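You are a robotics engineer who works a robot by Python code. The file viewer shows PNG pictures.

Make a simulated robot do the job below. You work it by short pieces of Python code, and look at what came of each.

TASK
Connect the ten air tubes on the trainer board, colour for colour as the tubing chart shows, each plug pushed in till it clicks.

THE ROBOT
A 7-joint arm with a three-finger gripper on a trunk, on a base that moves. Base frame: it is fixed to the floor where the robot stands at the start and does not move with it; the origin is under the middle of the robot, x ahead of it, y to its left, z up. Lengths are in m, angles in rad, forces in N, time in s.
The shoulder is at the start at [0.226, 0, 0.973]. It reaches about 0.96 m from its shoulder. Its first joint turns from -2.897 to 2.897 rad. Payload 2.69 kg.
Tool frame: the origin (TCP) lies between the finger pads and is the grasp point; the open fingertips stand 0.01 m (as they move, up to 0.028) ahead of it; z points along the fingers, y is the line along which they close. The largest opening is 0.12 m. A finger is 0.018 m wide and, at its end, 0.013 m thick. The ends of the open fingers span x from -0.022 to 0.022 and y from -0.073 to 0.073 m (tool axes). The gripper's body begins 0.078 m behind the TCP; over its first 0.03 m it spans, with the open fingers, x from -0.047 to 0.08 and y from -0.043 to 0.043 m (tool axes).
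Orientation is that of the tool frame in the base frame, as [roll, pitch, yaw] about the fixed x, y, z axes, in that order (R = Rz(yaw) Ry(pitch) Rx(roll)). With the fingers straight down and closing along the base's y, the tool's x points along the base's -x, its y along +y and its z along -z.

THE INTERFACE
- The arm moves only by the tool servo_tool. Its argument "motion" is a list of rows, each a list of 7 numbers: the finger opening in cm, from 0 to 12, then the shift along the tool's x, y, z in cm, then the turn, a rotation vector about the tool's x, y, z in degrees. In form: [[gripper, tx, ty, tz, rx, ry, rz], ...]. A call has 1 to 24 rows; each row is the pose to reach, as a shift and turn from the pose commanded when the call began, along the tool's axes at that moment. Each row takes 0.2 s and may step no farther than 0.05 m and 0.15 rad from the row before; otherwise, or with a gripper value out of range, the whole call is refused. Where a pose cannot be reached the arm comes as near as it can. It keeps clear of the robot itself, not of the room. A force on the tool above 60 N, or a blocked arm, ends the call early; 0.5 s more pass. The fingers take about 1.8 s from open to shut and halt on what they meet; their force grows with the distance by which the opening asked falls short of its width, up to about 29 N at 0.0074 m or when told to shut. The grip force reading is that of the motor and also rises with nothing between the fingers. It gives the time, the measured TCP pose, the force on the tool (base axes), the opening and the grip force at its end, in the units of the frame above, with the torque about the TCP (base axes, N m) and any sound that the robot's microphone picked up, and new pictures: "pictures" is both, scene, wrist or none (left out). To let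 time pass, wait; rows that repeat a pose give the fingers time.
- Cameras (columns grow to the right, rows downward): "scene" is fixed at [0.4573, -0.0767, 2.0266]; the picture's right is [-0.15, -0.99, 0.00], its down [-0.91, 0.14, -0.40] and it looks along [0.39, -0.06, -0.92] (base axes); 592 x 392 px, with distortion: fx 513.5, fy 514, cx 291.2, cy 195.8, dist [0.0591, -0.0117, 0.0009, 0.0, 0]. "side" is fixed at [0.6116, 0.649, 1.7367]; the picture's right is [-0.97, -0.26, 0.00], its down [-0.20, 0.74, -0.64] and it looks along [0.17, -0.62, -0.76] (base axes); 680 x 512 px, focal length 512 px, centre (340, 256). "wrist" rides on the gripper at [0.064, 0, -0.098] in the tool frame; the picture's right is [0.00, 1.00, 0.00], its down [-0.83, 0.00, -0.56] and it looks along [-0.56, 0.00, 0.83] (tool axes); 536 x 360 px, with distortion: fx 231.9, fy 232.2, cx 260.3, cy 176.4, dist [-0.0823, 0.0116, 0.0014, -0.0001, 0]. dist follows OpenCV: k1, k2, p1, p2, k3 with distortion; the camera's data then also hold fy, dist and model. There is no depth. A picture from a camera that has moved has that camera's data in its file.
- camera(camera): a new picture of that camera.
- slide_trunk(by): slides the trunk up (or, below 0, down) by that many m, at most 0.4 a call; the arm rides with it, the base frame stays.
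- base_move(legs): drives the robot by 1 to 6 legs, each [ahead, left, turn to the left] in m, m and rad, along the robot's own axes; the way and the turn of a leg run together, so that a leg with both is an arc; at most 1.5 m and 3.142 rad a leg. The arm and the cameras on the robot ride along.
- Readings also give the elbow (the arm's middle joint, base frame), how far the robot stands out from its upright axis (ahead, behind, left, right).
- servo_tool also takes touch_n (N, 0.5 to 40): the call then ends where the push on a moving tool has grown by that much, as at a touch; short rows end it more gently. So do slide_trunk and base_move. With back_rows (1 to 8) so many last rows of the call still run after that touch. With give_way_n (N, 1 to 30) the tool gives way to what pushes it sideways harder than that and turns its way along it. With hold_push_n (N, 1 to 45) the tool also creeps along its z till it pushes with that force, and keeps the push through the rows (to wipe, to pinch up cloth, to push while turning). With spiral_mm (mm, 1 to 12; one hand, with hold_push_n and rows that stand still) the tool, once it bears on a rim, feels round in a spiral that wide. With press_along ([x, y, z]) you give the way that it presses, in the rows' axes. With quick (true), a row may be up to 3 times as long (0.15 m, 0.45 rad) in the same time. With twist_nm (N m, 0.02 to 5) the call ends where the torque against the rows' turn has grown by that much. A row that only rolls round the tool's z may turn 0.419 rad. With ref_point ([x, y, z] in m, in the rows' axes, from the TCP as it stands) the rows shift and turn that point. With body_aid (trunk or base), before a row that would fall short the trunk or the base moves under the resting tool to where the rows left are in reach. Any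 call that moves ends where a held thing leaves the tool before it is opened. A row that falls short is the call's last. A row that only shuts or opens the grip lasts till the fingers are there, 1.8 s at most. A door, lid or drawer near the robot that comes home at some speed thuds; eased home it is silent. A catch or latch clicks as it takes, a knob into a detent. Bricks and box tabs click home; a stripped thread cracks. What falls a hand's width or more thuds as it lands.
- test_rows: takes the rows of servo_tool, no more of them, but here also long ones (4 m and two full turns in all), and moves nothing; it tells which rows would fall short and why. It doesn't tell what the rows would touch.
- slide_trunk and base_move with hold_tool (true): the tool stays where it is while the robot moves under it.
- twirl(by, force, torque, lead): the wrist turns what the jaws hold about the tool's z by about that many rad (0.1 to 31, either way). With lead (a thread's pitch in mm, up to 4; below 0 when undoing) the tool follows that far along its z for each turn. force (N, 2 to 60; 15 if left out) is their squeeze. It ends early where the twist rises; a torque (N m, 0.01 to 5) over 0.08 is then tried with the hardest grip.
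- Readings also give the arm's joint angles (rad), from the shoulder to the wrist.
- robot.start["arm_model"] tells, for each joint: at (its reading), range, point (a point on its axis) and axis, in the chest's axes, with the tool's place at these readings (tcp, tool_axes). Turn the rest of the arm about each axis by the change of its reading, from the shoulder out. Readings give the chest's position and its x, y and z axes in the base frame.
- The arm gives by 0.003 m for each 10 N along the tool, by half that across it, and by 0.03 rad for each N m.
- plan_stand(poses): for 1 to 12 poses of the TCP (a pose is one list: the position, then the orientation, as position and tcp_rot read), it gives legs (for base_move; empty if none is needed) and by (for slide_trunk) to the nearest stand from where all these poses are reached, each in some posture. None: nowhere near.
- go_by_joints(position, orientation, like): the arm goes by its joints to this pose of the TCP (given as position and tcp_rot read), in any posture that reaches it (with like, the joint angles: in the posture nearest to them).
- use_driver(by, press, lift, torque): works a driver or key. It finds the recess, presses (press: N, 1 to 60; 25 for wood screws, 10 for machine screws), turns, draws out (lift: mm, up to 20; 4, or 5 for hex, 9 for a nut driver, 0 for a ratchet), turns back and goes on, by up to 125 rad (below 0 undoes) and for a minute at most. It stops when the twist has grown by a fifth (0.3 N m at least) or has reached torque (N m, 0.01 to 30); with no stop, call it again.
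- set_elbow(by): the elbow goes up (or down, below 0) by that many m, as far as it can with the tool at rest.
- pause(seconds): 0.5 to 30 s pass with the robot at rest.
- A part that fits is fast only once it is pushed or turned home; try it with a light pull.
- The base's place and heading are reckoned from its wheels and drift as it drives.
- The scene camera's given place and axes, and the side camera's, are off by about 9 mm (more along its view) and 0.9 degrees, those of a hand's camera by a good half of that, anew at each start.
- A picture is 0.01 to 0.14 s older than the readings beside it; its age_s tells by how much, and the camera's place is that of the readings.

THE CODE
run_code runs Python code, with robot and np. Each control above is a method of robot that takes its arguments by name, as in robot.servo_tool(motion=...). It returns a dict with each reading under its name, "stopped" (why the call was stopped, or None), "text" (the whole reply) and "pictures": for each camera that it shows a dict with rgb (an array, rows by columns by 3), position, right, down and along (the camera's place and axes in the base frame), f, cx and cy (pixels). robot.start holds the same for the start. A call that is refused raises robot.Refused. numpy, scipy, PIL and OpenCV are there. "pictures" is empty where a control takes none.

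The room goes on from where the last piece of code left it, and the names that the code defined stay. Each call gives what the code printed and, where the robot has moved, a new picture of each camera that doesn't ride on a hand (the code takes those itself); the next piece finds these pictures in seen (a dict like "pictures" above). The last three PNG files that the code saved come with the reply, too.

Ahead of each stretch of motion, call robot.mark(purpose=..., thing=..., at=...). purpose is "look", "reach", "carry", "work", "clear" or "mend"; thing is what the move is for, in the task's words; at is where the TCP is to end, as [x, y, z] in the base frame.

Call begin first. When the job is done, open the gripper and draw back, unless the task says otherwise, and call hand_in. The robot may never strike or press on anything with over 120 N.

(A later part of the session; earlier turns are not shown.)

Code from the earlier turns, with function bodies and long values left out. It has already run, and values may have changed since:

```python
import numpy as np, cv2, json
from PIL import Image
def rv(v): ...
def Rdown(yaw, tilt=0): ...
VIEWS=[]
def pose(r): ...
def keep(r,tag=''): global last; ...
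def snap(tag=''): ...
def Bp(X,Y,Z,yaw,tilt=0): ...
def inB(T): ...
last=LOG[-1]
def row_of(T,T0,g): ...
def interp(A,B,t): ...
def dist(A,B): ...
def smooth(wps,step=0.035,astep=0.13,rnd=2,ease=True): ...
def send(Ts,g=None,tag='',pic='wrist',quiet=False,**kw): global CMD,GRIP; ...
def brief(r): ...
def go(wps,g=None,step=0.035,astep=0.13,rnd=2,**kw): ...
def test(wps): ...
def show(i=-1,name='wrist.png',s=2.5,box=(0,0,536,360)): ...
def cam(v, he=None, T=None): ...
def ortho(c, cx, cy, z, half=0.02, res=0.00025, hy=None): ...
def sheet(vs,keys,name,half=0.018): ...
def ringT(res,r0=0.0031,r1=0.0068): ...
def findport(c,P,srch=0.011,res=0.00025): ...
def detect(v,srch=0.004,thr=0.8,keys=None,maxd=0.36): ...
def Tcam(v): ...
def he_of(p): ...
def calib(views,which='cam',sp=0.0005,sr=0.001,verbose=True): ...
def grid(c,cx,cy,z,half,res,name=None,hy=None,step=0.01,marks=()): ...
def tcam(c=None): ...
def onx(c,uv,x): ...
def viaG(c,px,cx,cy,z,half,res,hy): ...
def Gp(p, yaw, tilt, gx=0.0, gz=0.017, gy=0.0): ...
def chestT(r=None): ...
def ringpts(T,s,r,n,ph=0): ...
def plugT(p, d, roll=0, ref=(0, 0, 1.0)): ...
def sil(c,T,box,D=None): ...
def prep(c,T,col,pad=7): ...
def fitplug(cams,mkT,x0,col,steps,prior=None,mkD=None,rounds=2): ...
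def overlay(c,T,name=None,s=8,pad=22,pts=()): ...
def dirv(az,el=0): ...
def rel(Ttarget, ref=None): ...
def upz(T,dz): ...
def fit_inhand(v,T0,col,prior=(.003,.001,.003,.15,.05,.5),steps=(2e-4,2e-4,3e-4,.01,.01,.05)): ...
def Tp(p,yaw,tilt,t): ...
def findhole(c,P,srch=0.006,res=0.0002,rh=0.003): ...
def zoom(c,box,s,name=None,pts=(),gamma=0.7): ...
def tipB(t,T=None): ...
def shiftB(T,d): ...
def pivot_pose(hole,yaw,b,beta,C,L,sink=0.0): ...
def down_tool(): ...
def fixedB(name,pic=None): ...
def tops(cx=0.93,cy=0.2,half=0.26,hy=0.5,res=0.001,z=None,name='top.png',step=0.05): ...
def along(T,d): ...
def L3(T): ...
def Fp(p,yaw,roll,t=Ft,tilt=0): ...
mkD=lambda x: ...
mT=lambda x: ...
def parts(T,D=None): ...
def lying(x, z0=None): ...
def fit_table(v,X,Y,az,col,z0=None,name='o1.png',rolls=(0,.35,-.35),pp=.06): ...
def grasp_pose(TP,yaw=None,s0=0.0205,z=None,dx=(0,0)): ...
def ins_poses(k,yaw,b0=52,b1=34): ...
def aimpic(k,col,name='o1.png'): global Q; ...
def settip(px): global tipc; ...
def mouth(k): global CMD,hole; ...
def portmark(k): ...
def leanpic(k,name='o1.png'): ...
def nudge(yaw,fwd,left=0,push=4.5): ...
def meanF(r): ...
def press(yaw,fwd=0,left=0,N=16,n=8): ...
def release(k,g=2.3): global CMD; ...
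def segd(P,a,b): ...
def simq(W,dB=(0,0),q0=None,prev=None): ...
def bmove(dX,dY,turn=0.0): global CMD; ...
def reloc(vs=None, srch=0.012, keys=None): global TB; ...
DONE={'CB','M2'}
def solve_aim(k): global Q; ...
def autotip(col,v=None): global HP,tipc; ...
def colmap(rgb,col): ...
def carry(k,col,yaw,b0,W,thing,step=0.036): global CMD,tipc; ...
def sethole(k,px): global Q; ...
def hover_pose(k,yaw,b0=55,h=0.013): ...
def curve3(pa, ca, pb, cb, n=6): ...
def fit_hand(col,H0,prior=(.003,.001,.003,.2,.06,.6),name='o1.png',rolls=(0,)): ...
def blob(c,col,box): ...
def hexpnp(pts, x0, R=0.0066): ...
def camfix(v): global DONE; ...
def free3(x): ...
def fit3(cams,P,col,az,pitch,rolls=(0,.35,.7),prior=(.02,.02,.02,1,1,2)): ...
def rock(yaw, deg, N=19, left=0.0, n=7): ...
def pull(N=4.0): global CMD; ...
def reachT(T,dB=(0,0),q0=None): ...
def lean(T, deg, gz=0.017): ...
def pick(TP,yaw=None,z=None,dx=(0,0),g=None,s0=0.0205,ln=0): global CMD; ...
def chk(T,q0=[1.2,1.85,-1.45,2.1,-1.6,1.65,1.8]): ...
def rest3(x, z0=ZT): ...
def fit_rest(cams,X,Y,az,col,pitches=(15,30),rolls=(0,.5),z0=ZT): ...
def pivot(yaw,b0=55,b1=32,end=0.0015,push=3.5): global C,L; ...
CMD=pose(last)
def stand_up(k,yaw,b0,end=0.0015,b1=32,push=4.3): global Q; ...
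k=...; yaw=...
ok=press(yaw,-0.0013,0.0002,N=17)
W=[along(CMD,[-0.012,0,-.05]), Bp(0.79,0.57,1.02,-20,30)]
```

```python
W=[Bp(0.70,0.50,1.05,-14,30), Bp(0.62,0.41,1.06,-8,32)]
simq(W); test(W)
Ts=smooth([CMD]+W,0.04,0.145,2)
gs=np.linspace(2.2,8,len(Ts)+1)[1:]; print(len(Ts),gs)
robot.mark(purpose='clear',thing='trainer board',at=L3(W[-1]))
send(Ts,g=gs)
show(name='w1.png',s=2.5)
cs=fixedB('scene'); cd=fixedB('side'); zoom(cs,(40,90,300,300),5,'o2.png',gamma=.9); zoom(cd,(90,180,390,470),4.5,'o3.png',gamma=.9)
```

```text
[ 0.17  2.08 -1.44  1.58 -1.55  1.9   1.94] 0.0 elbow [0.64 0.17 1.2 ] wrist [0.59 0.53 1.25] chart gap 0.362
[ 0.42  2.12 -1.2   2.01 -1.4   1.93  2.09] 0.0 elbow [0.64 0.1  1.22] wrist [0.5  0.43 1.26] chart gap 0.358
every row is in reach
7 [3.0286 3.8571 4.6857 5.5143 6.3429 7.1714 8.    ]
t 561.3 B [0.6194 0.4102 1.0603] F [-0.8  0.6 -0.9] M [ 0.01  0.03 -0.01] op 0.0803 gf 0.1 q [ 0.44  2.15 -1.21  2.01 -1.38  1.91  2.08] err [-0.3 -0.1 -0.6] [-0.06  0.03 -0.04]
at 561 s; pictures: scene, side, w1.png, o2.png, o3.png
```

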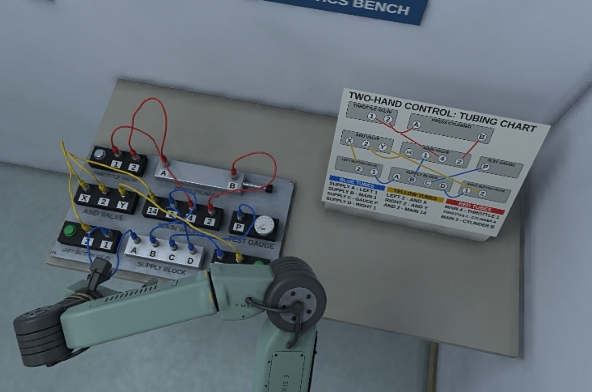

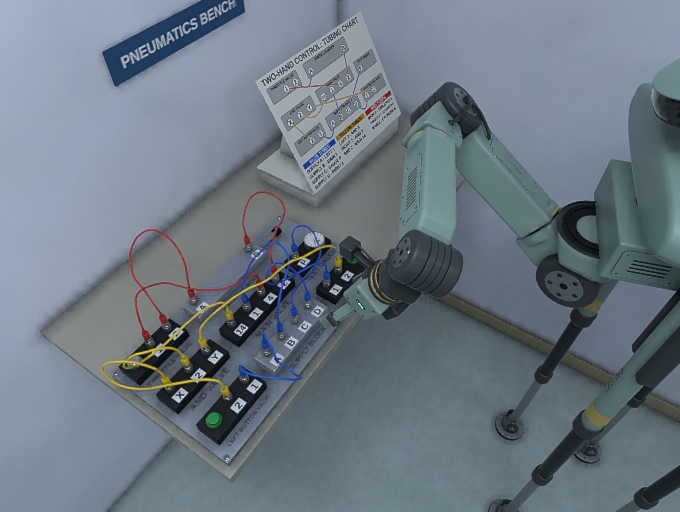

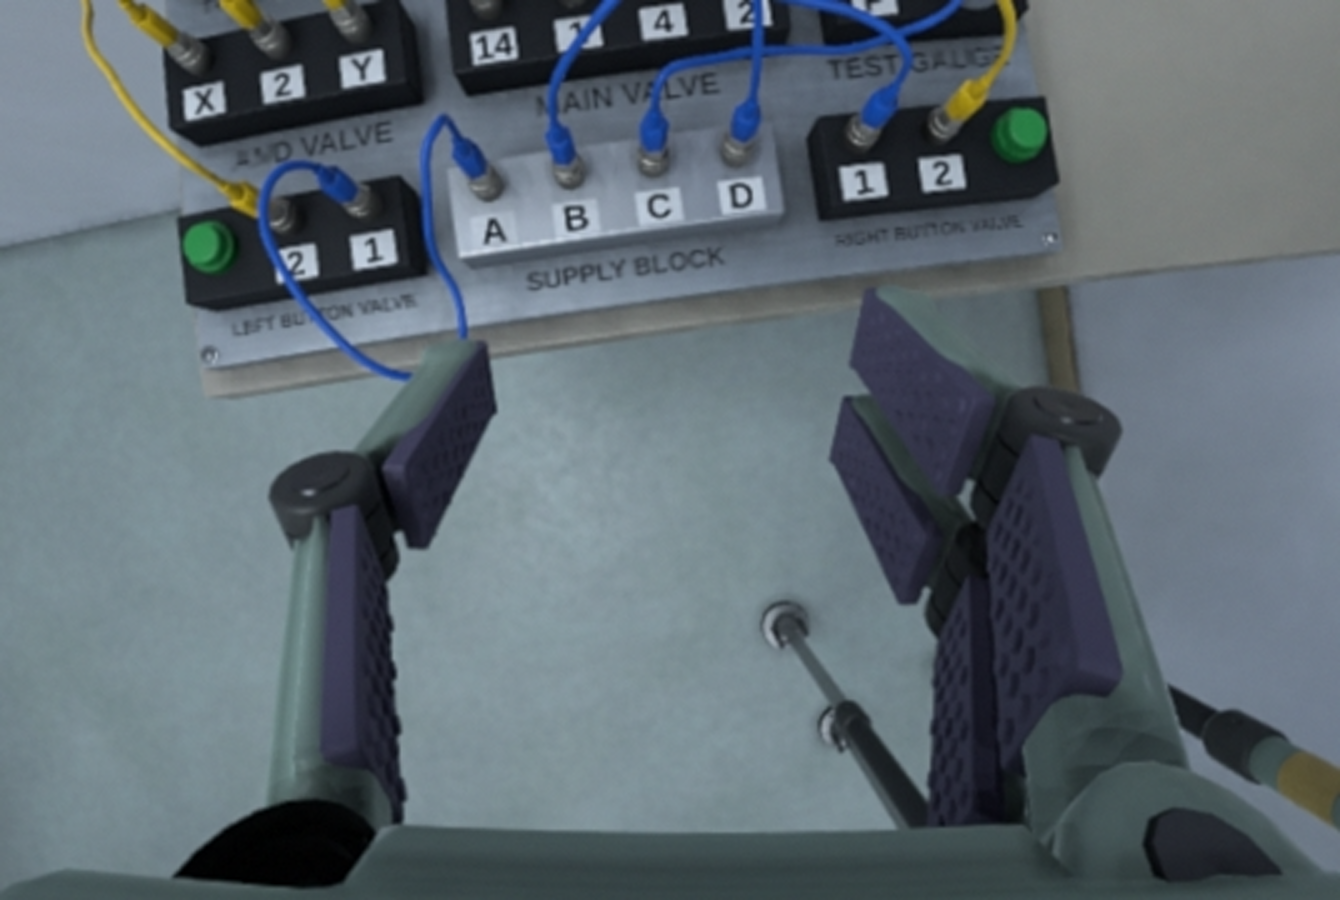

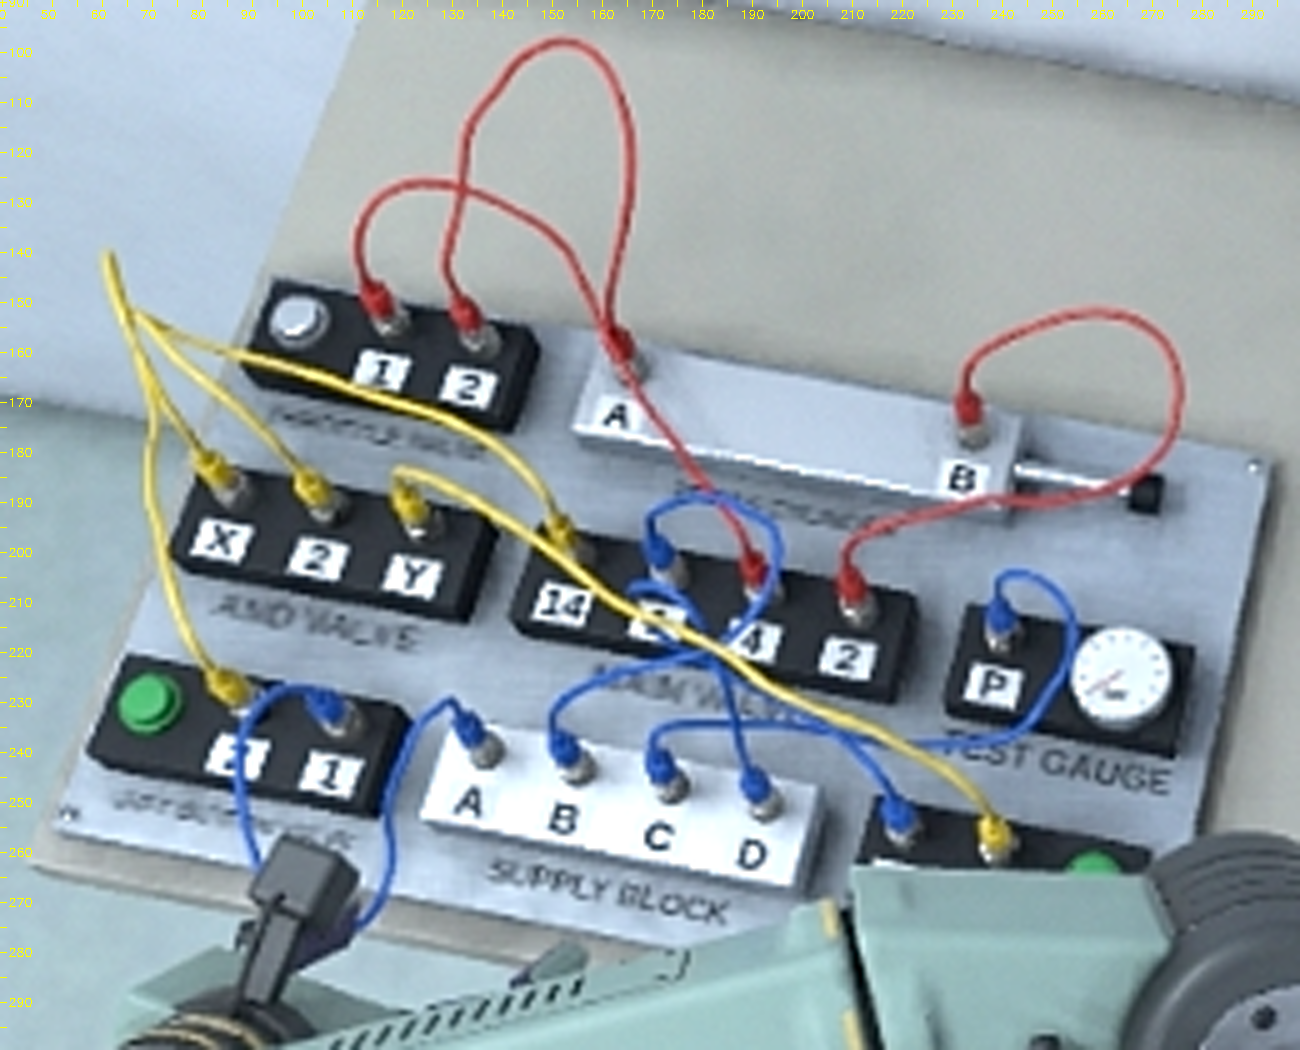

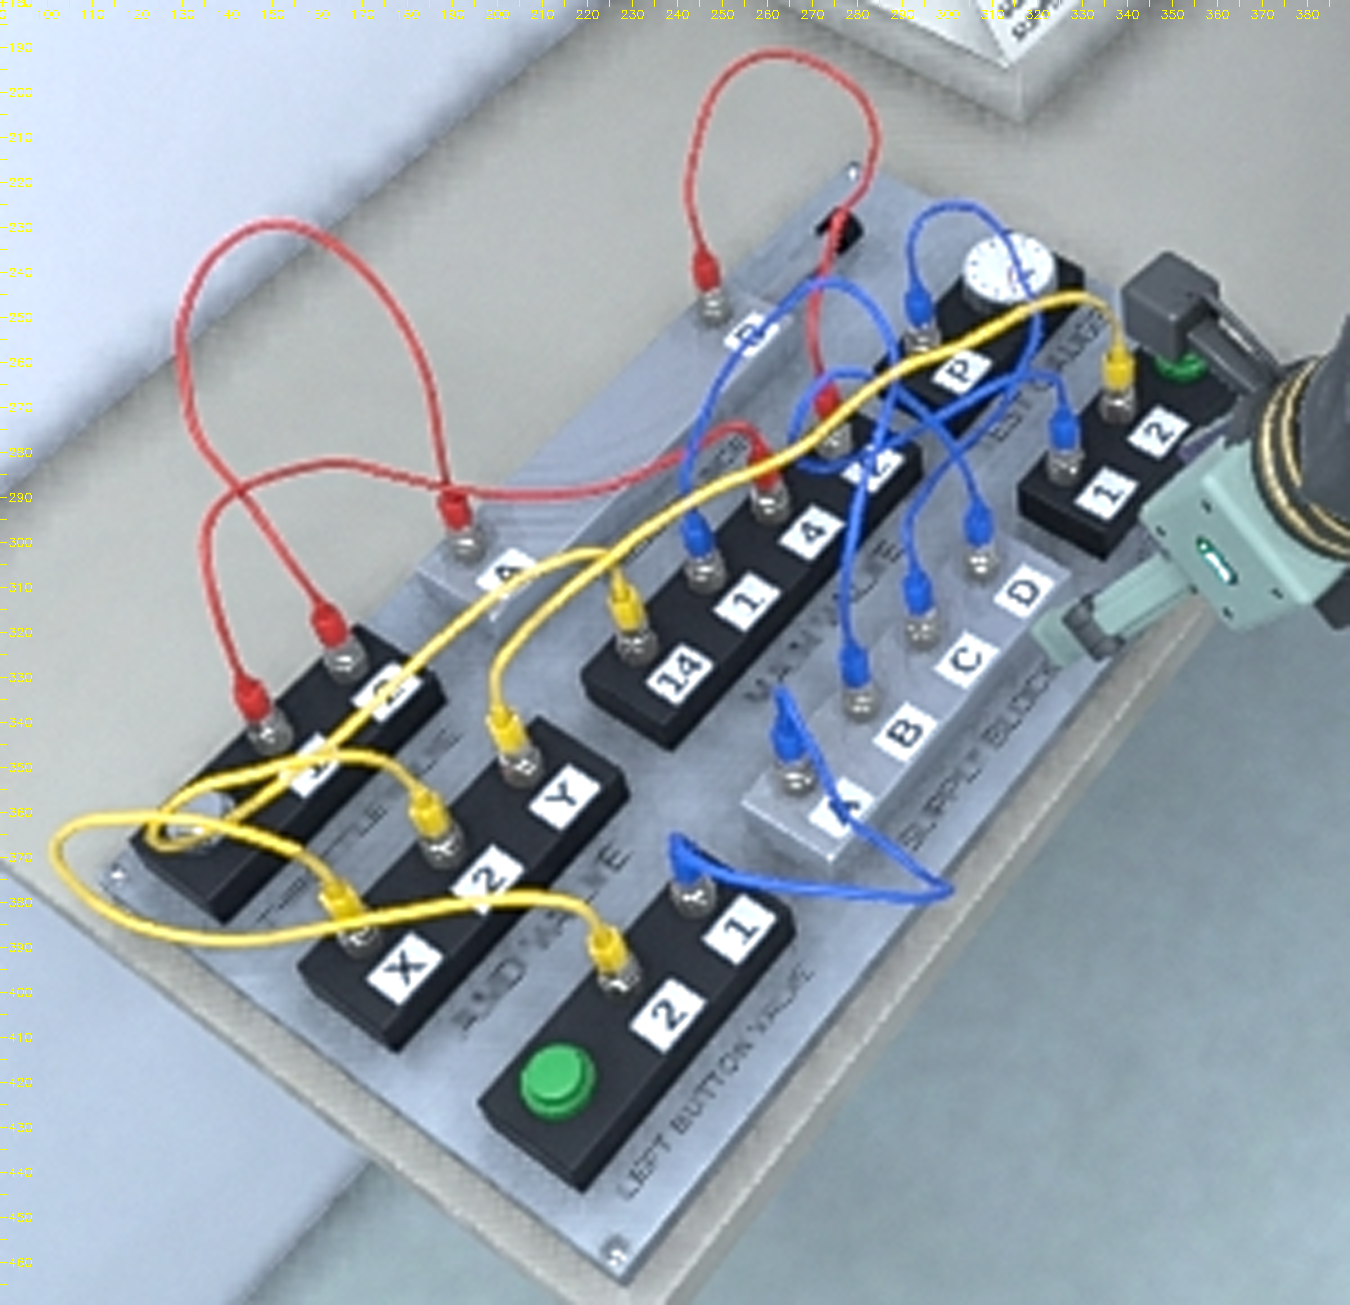

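```python
def avg(name,n=12):
    ims=[robot.camera(camera=name)['pictures'][name]['rgb'].astype('f4') for _ in range(n)]
    return np.mean(ims,0)
As=avg('scene'); Ad=avg('side'); Aw=avg('wrist',6)
def big(A,box,s,name,sharp=1.0):
    x0,y0,x1,y1=box; im=A[y0:y1,x0:x1]; im=im/np.percentile(im,99)*245
    im=cv2.resize(im.astype('f4'),None,fx=s,fy=s,interpolation=cv2.INTER_LANCZOS4)
    im=im+sharp*(im-cv2.GaussianBlur(im,(0,0),s*.8))
    Image.fromarray(im.clip(0,255).astype('u1')).save(name)
big(As,(315,80,555,235),6,'c1.png'); big(Ad,(250,8,405,200),6.5,'c2.png'); big(Ad,(130,220,360,410),6,'c3.png',.5)
```

```text
at 561 s; pictures: c1.png, c2.png, c3.png
```

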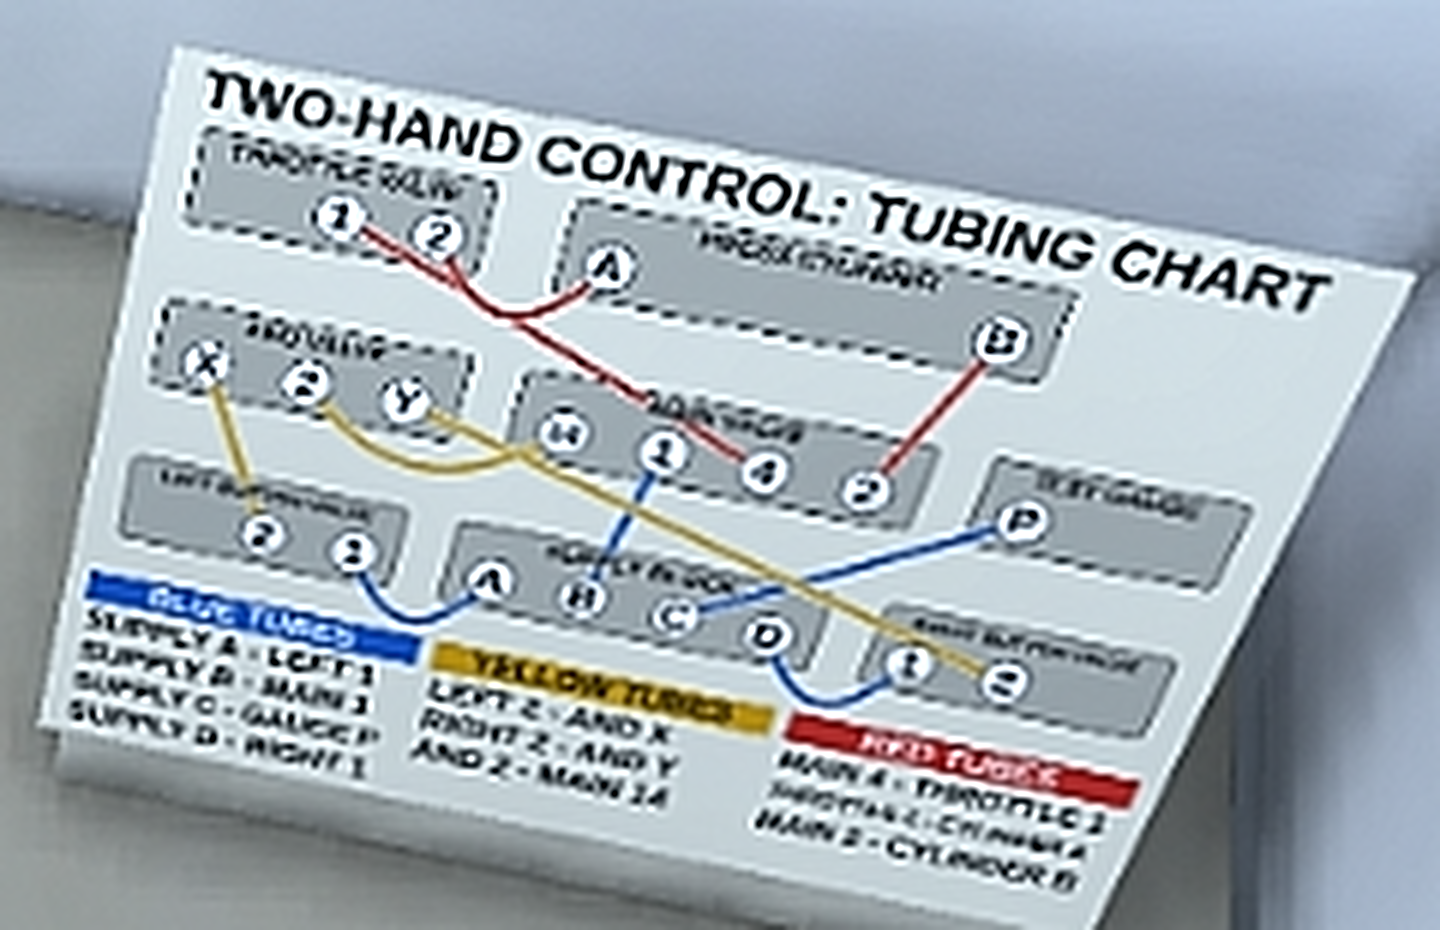

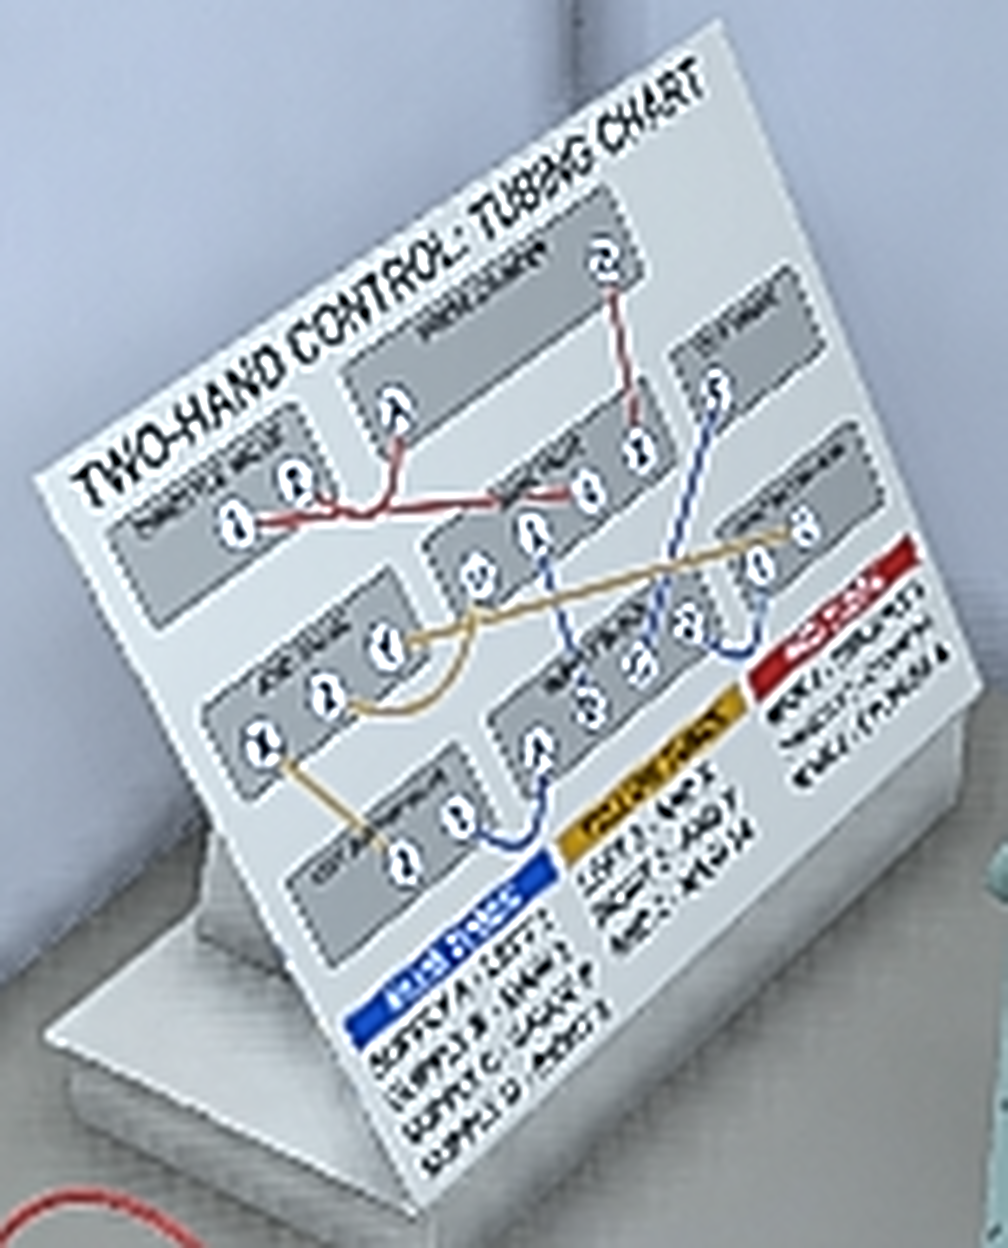

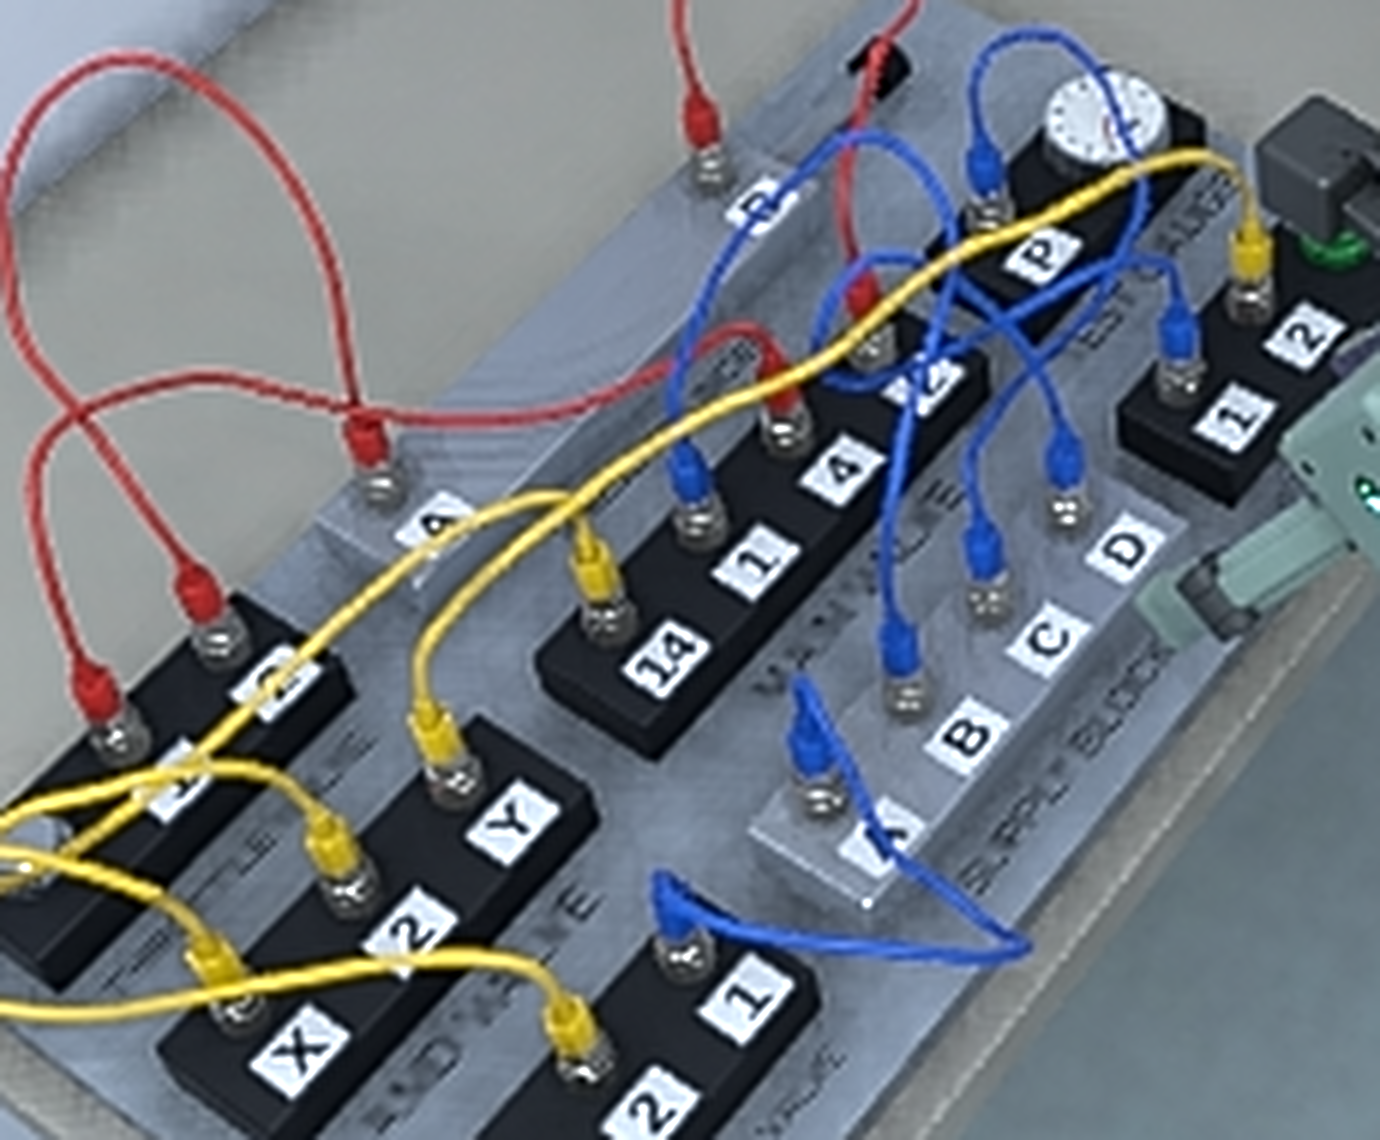

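```python
big(Aw,(270,10,420,90),9,'c1.png',.6); big(Aw,(50,0,240,110),7,'c2.png',.6)
print(len(VIEWS)); 
A=VIEWS[-2]['c']['rgb'].astype('f4'); big(A,(150,0,536,180),3.6,'c3.png',.5)
```

```text
215
at 561 s; pictures: c1.png, c2.png, c3.png
```

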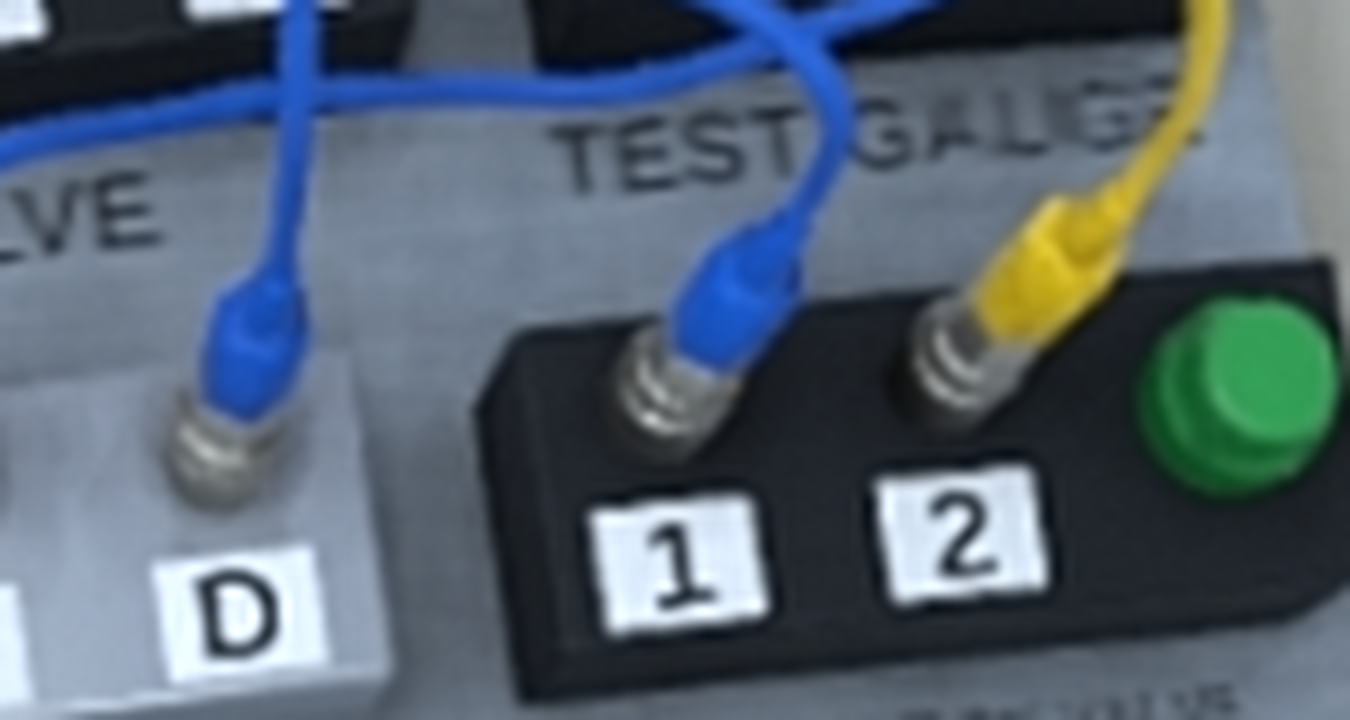

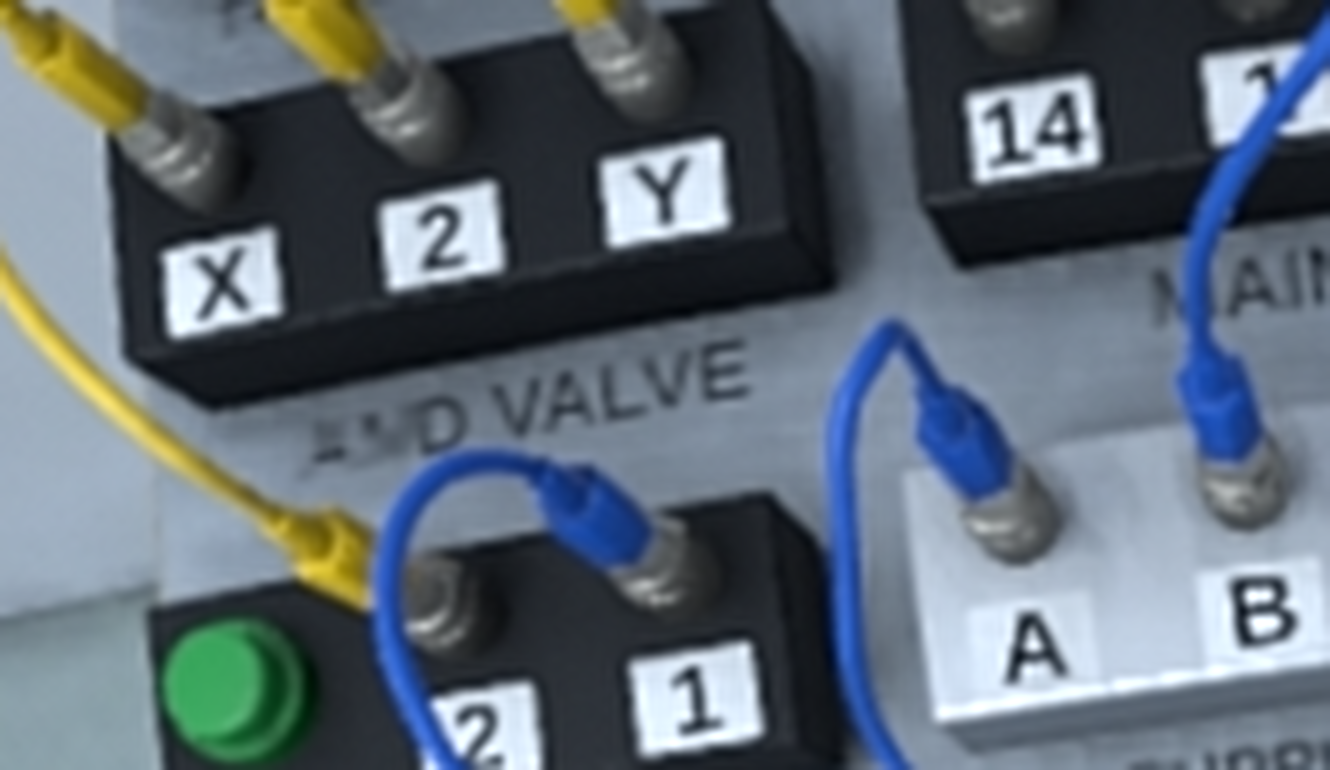

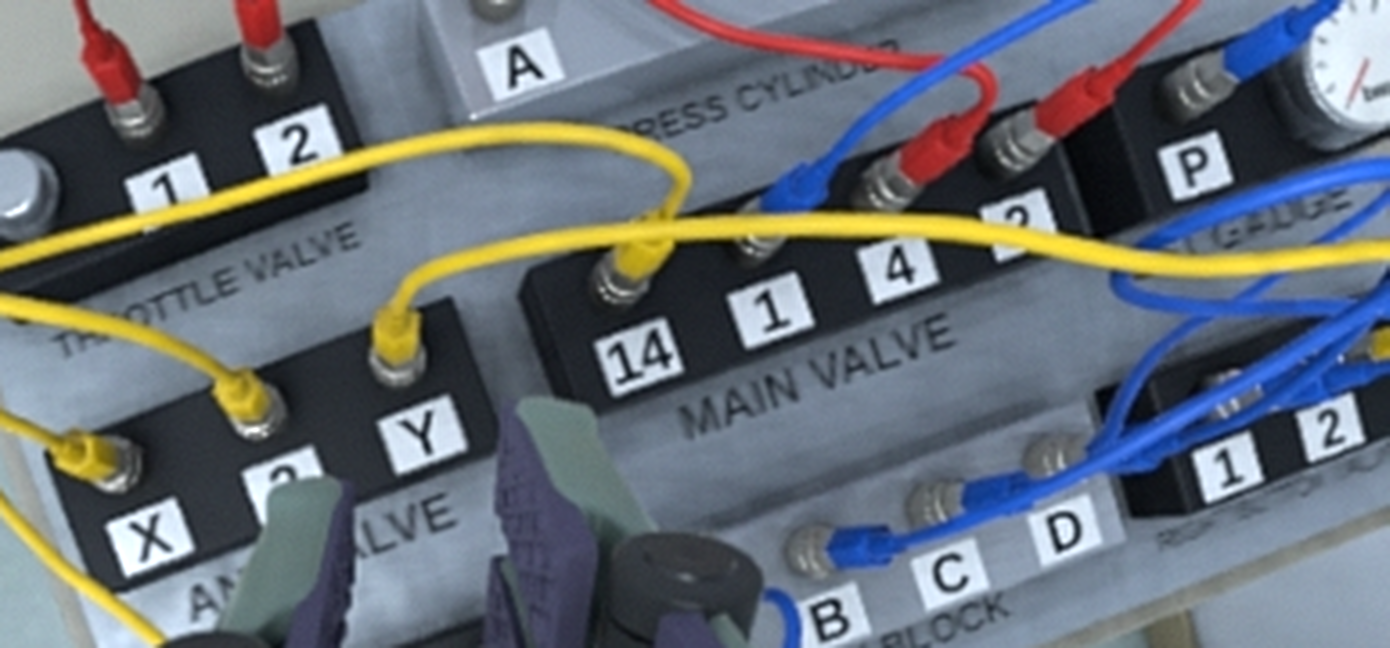

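Request:
hand_in()

```text
Handed in.
```

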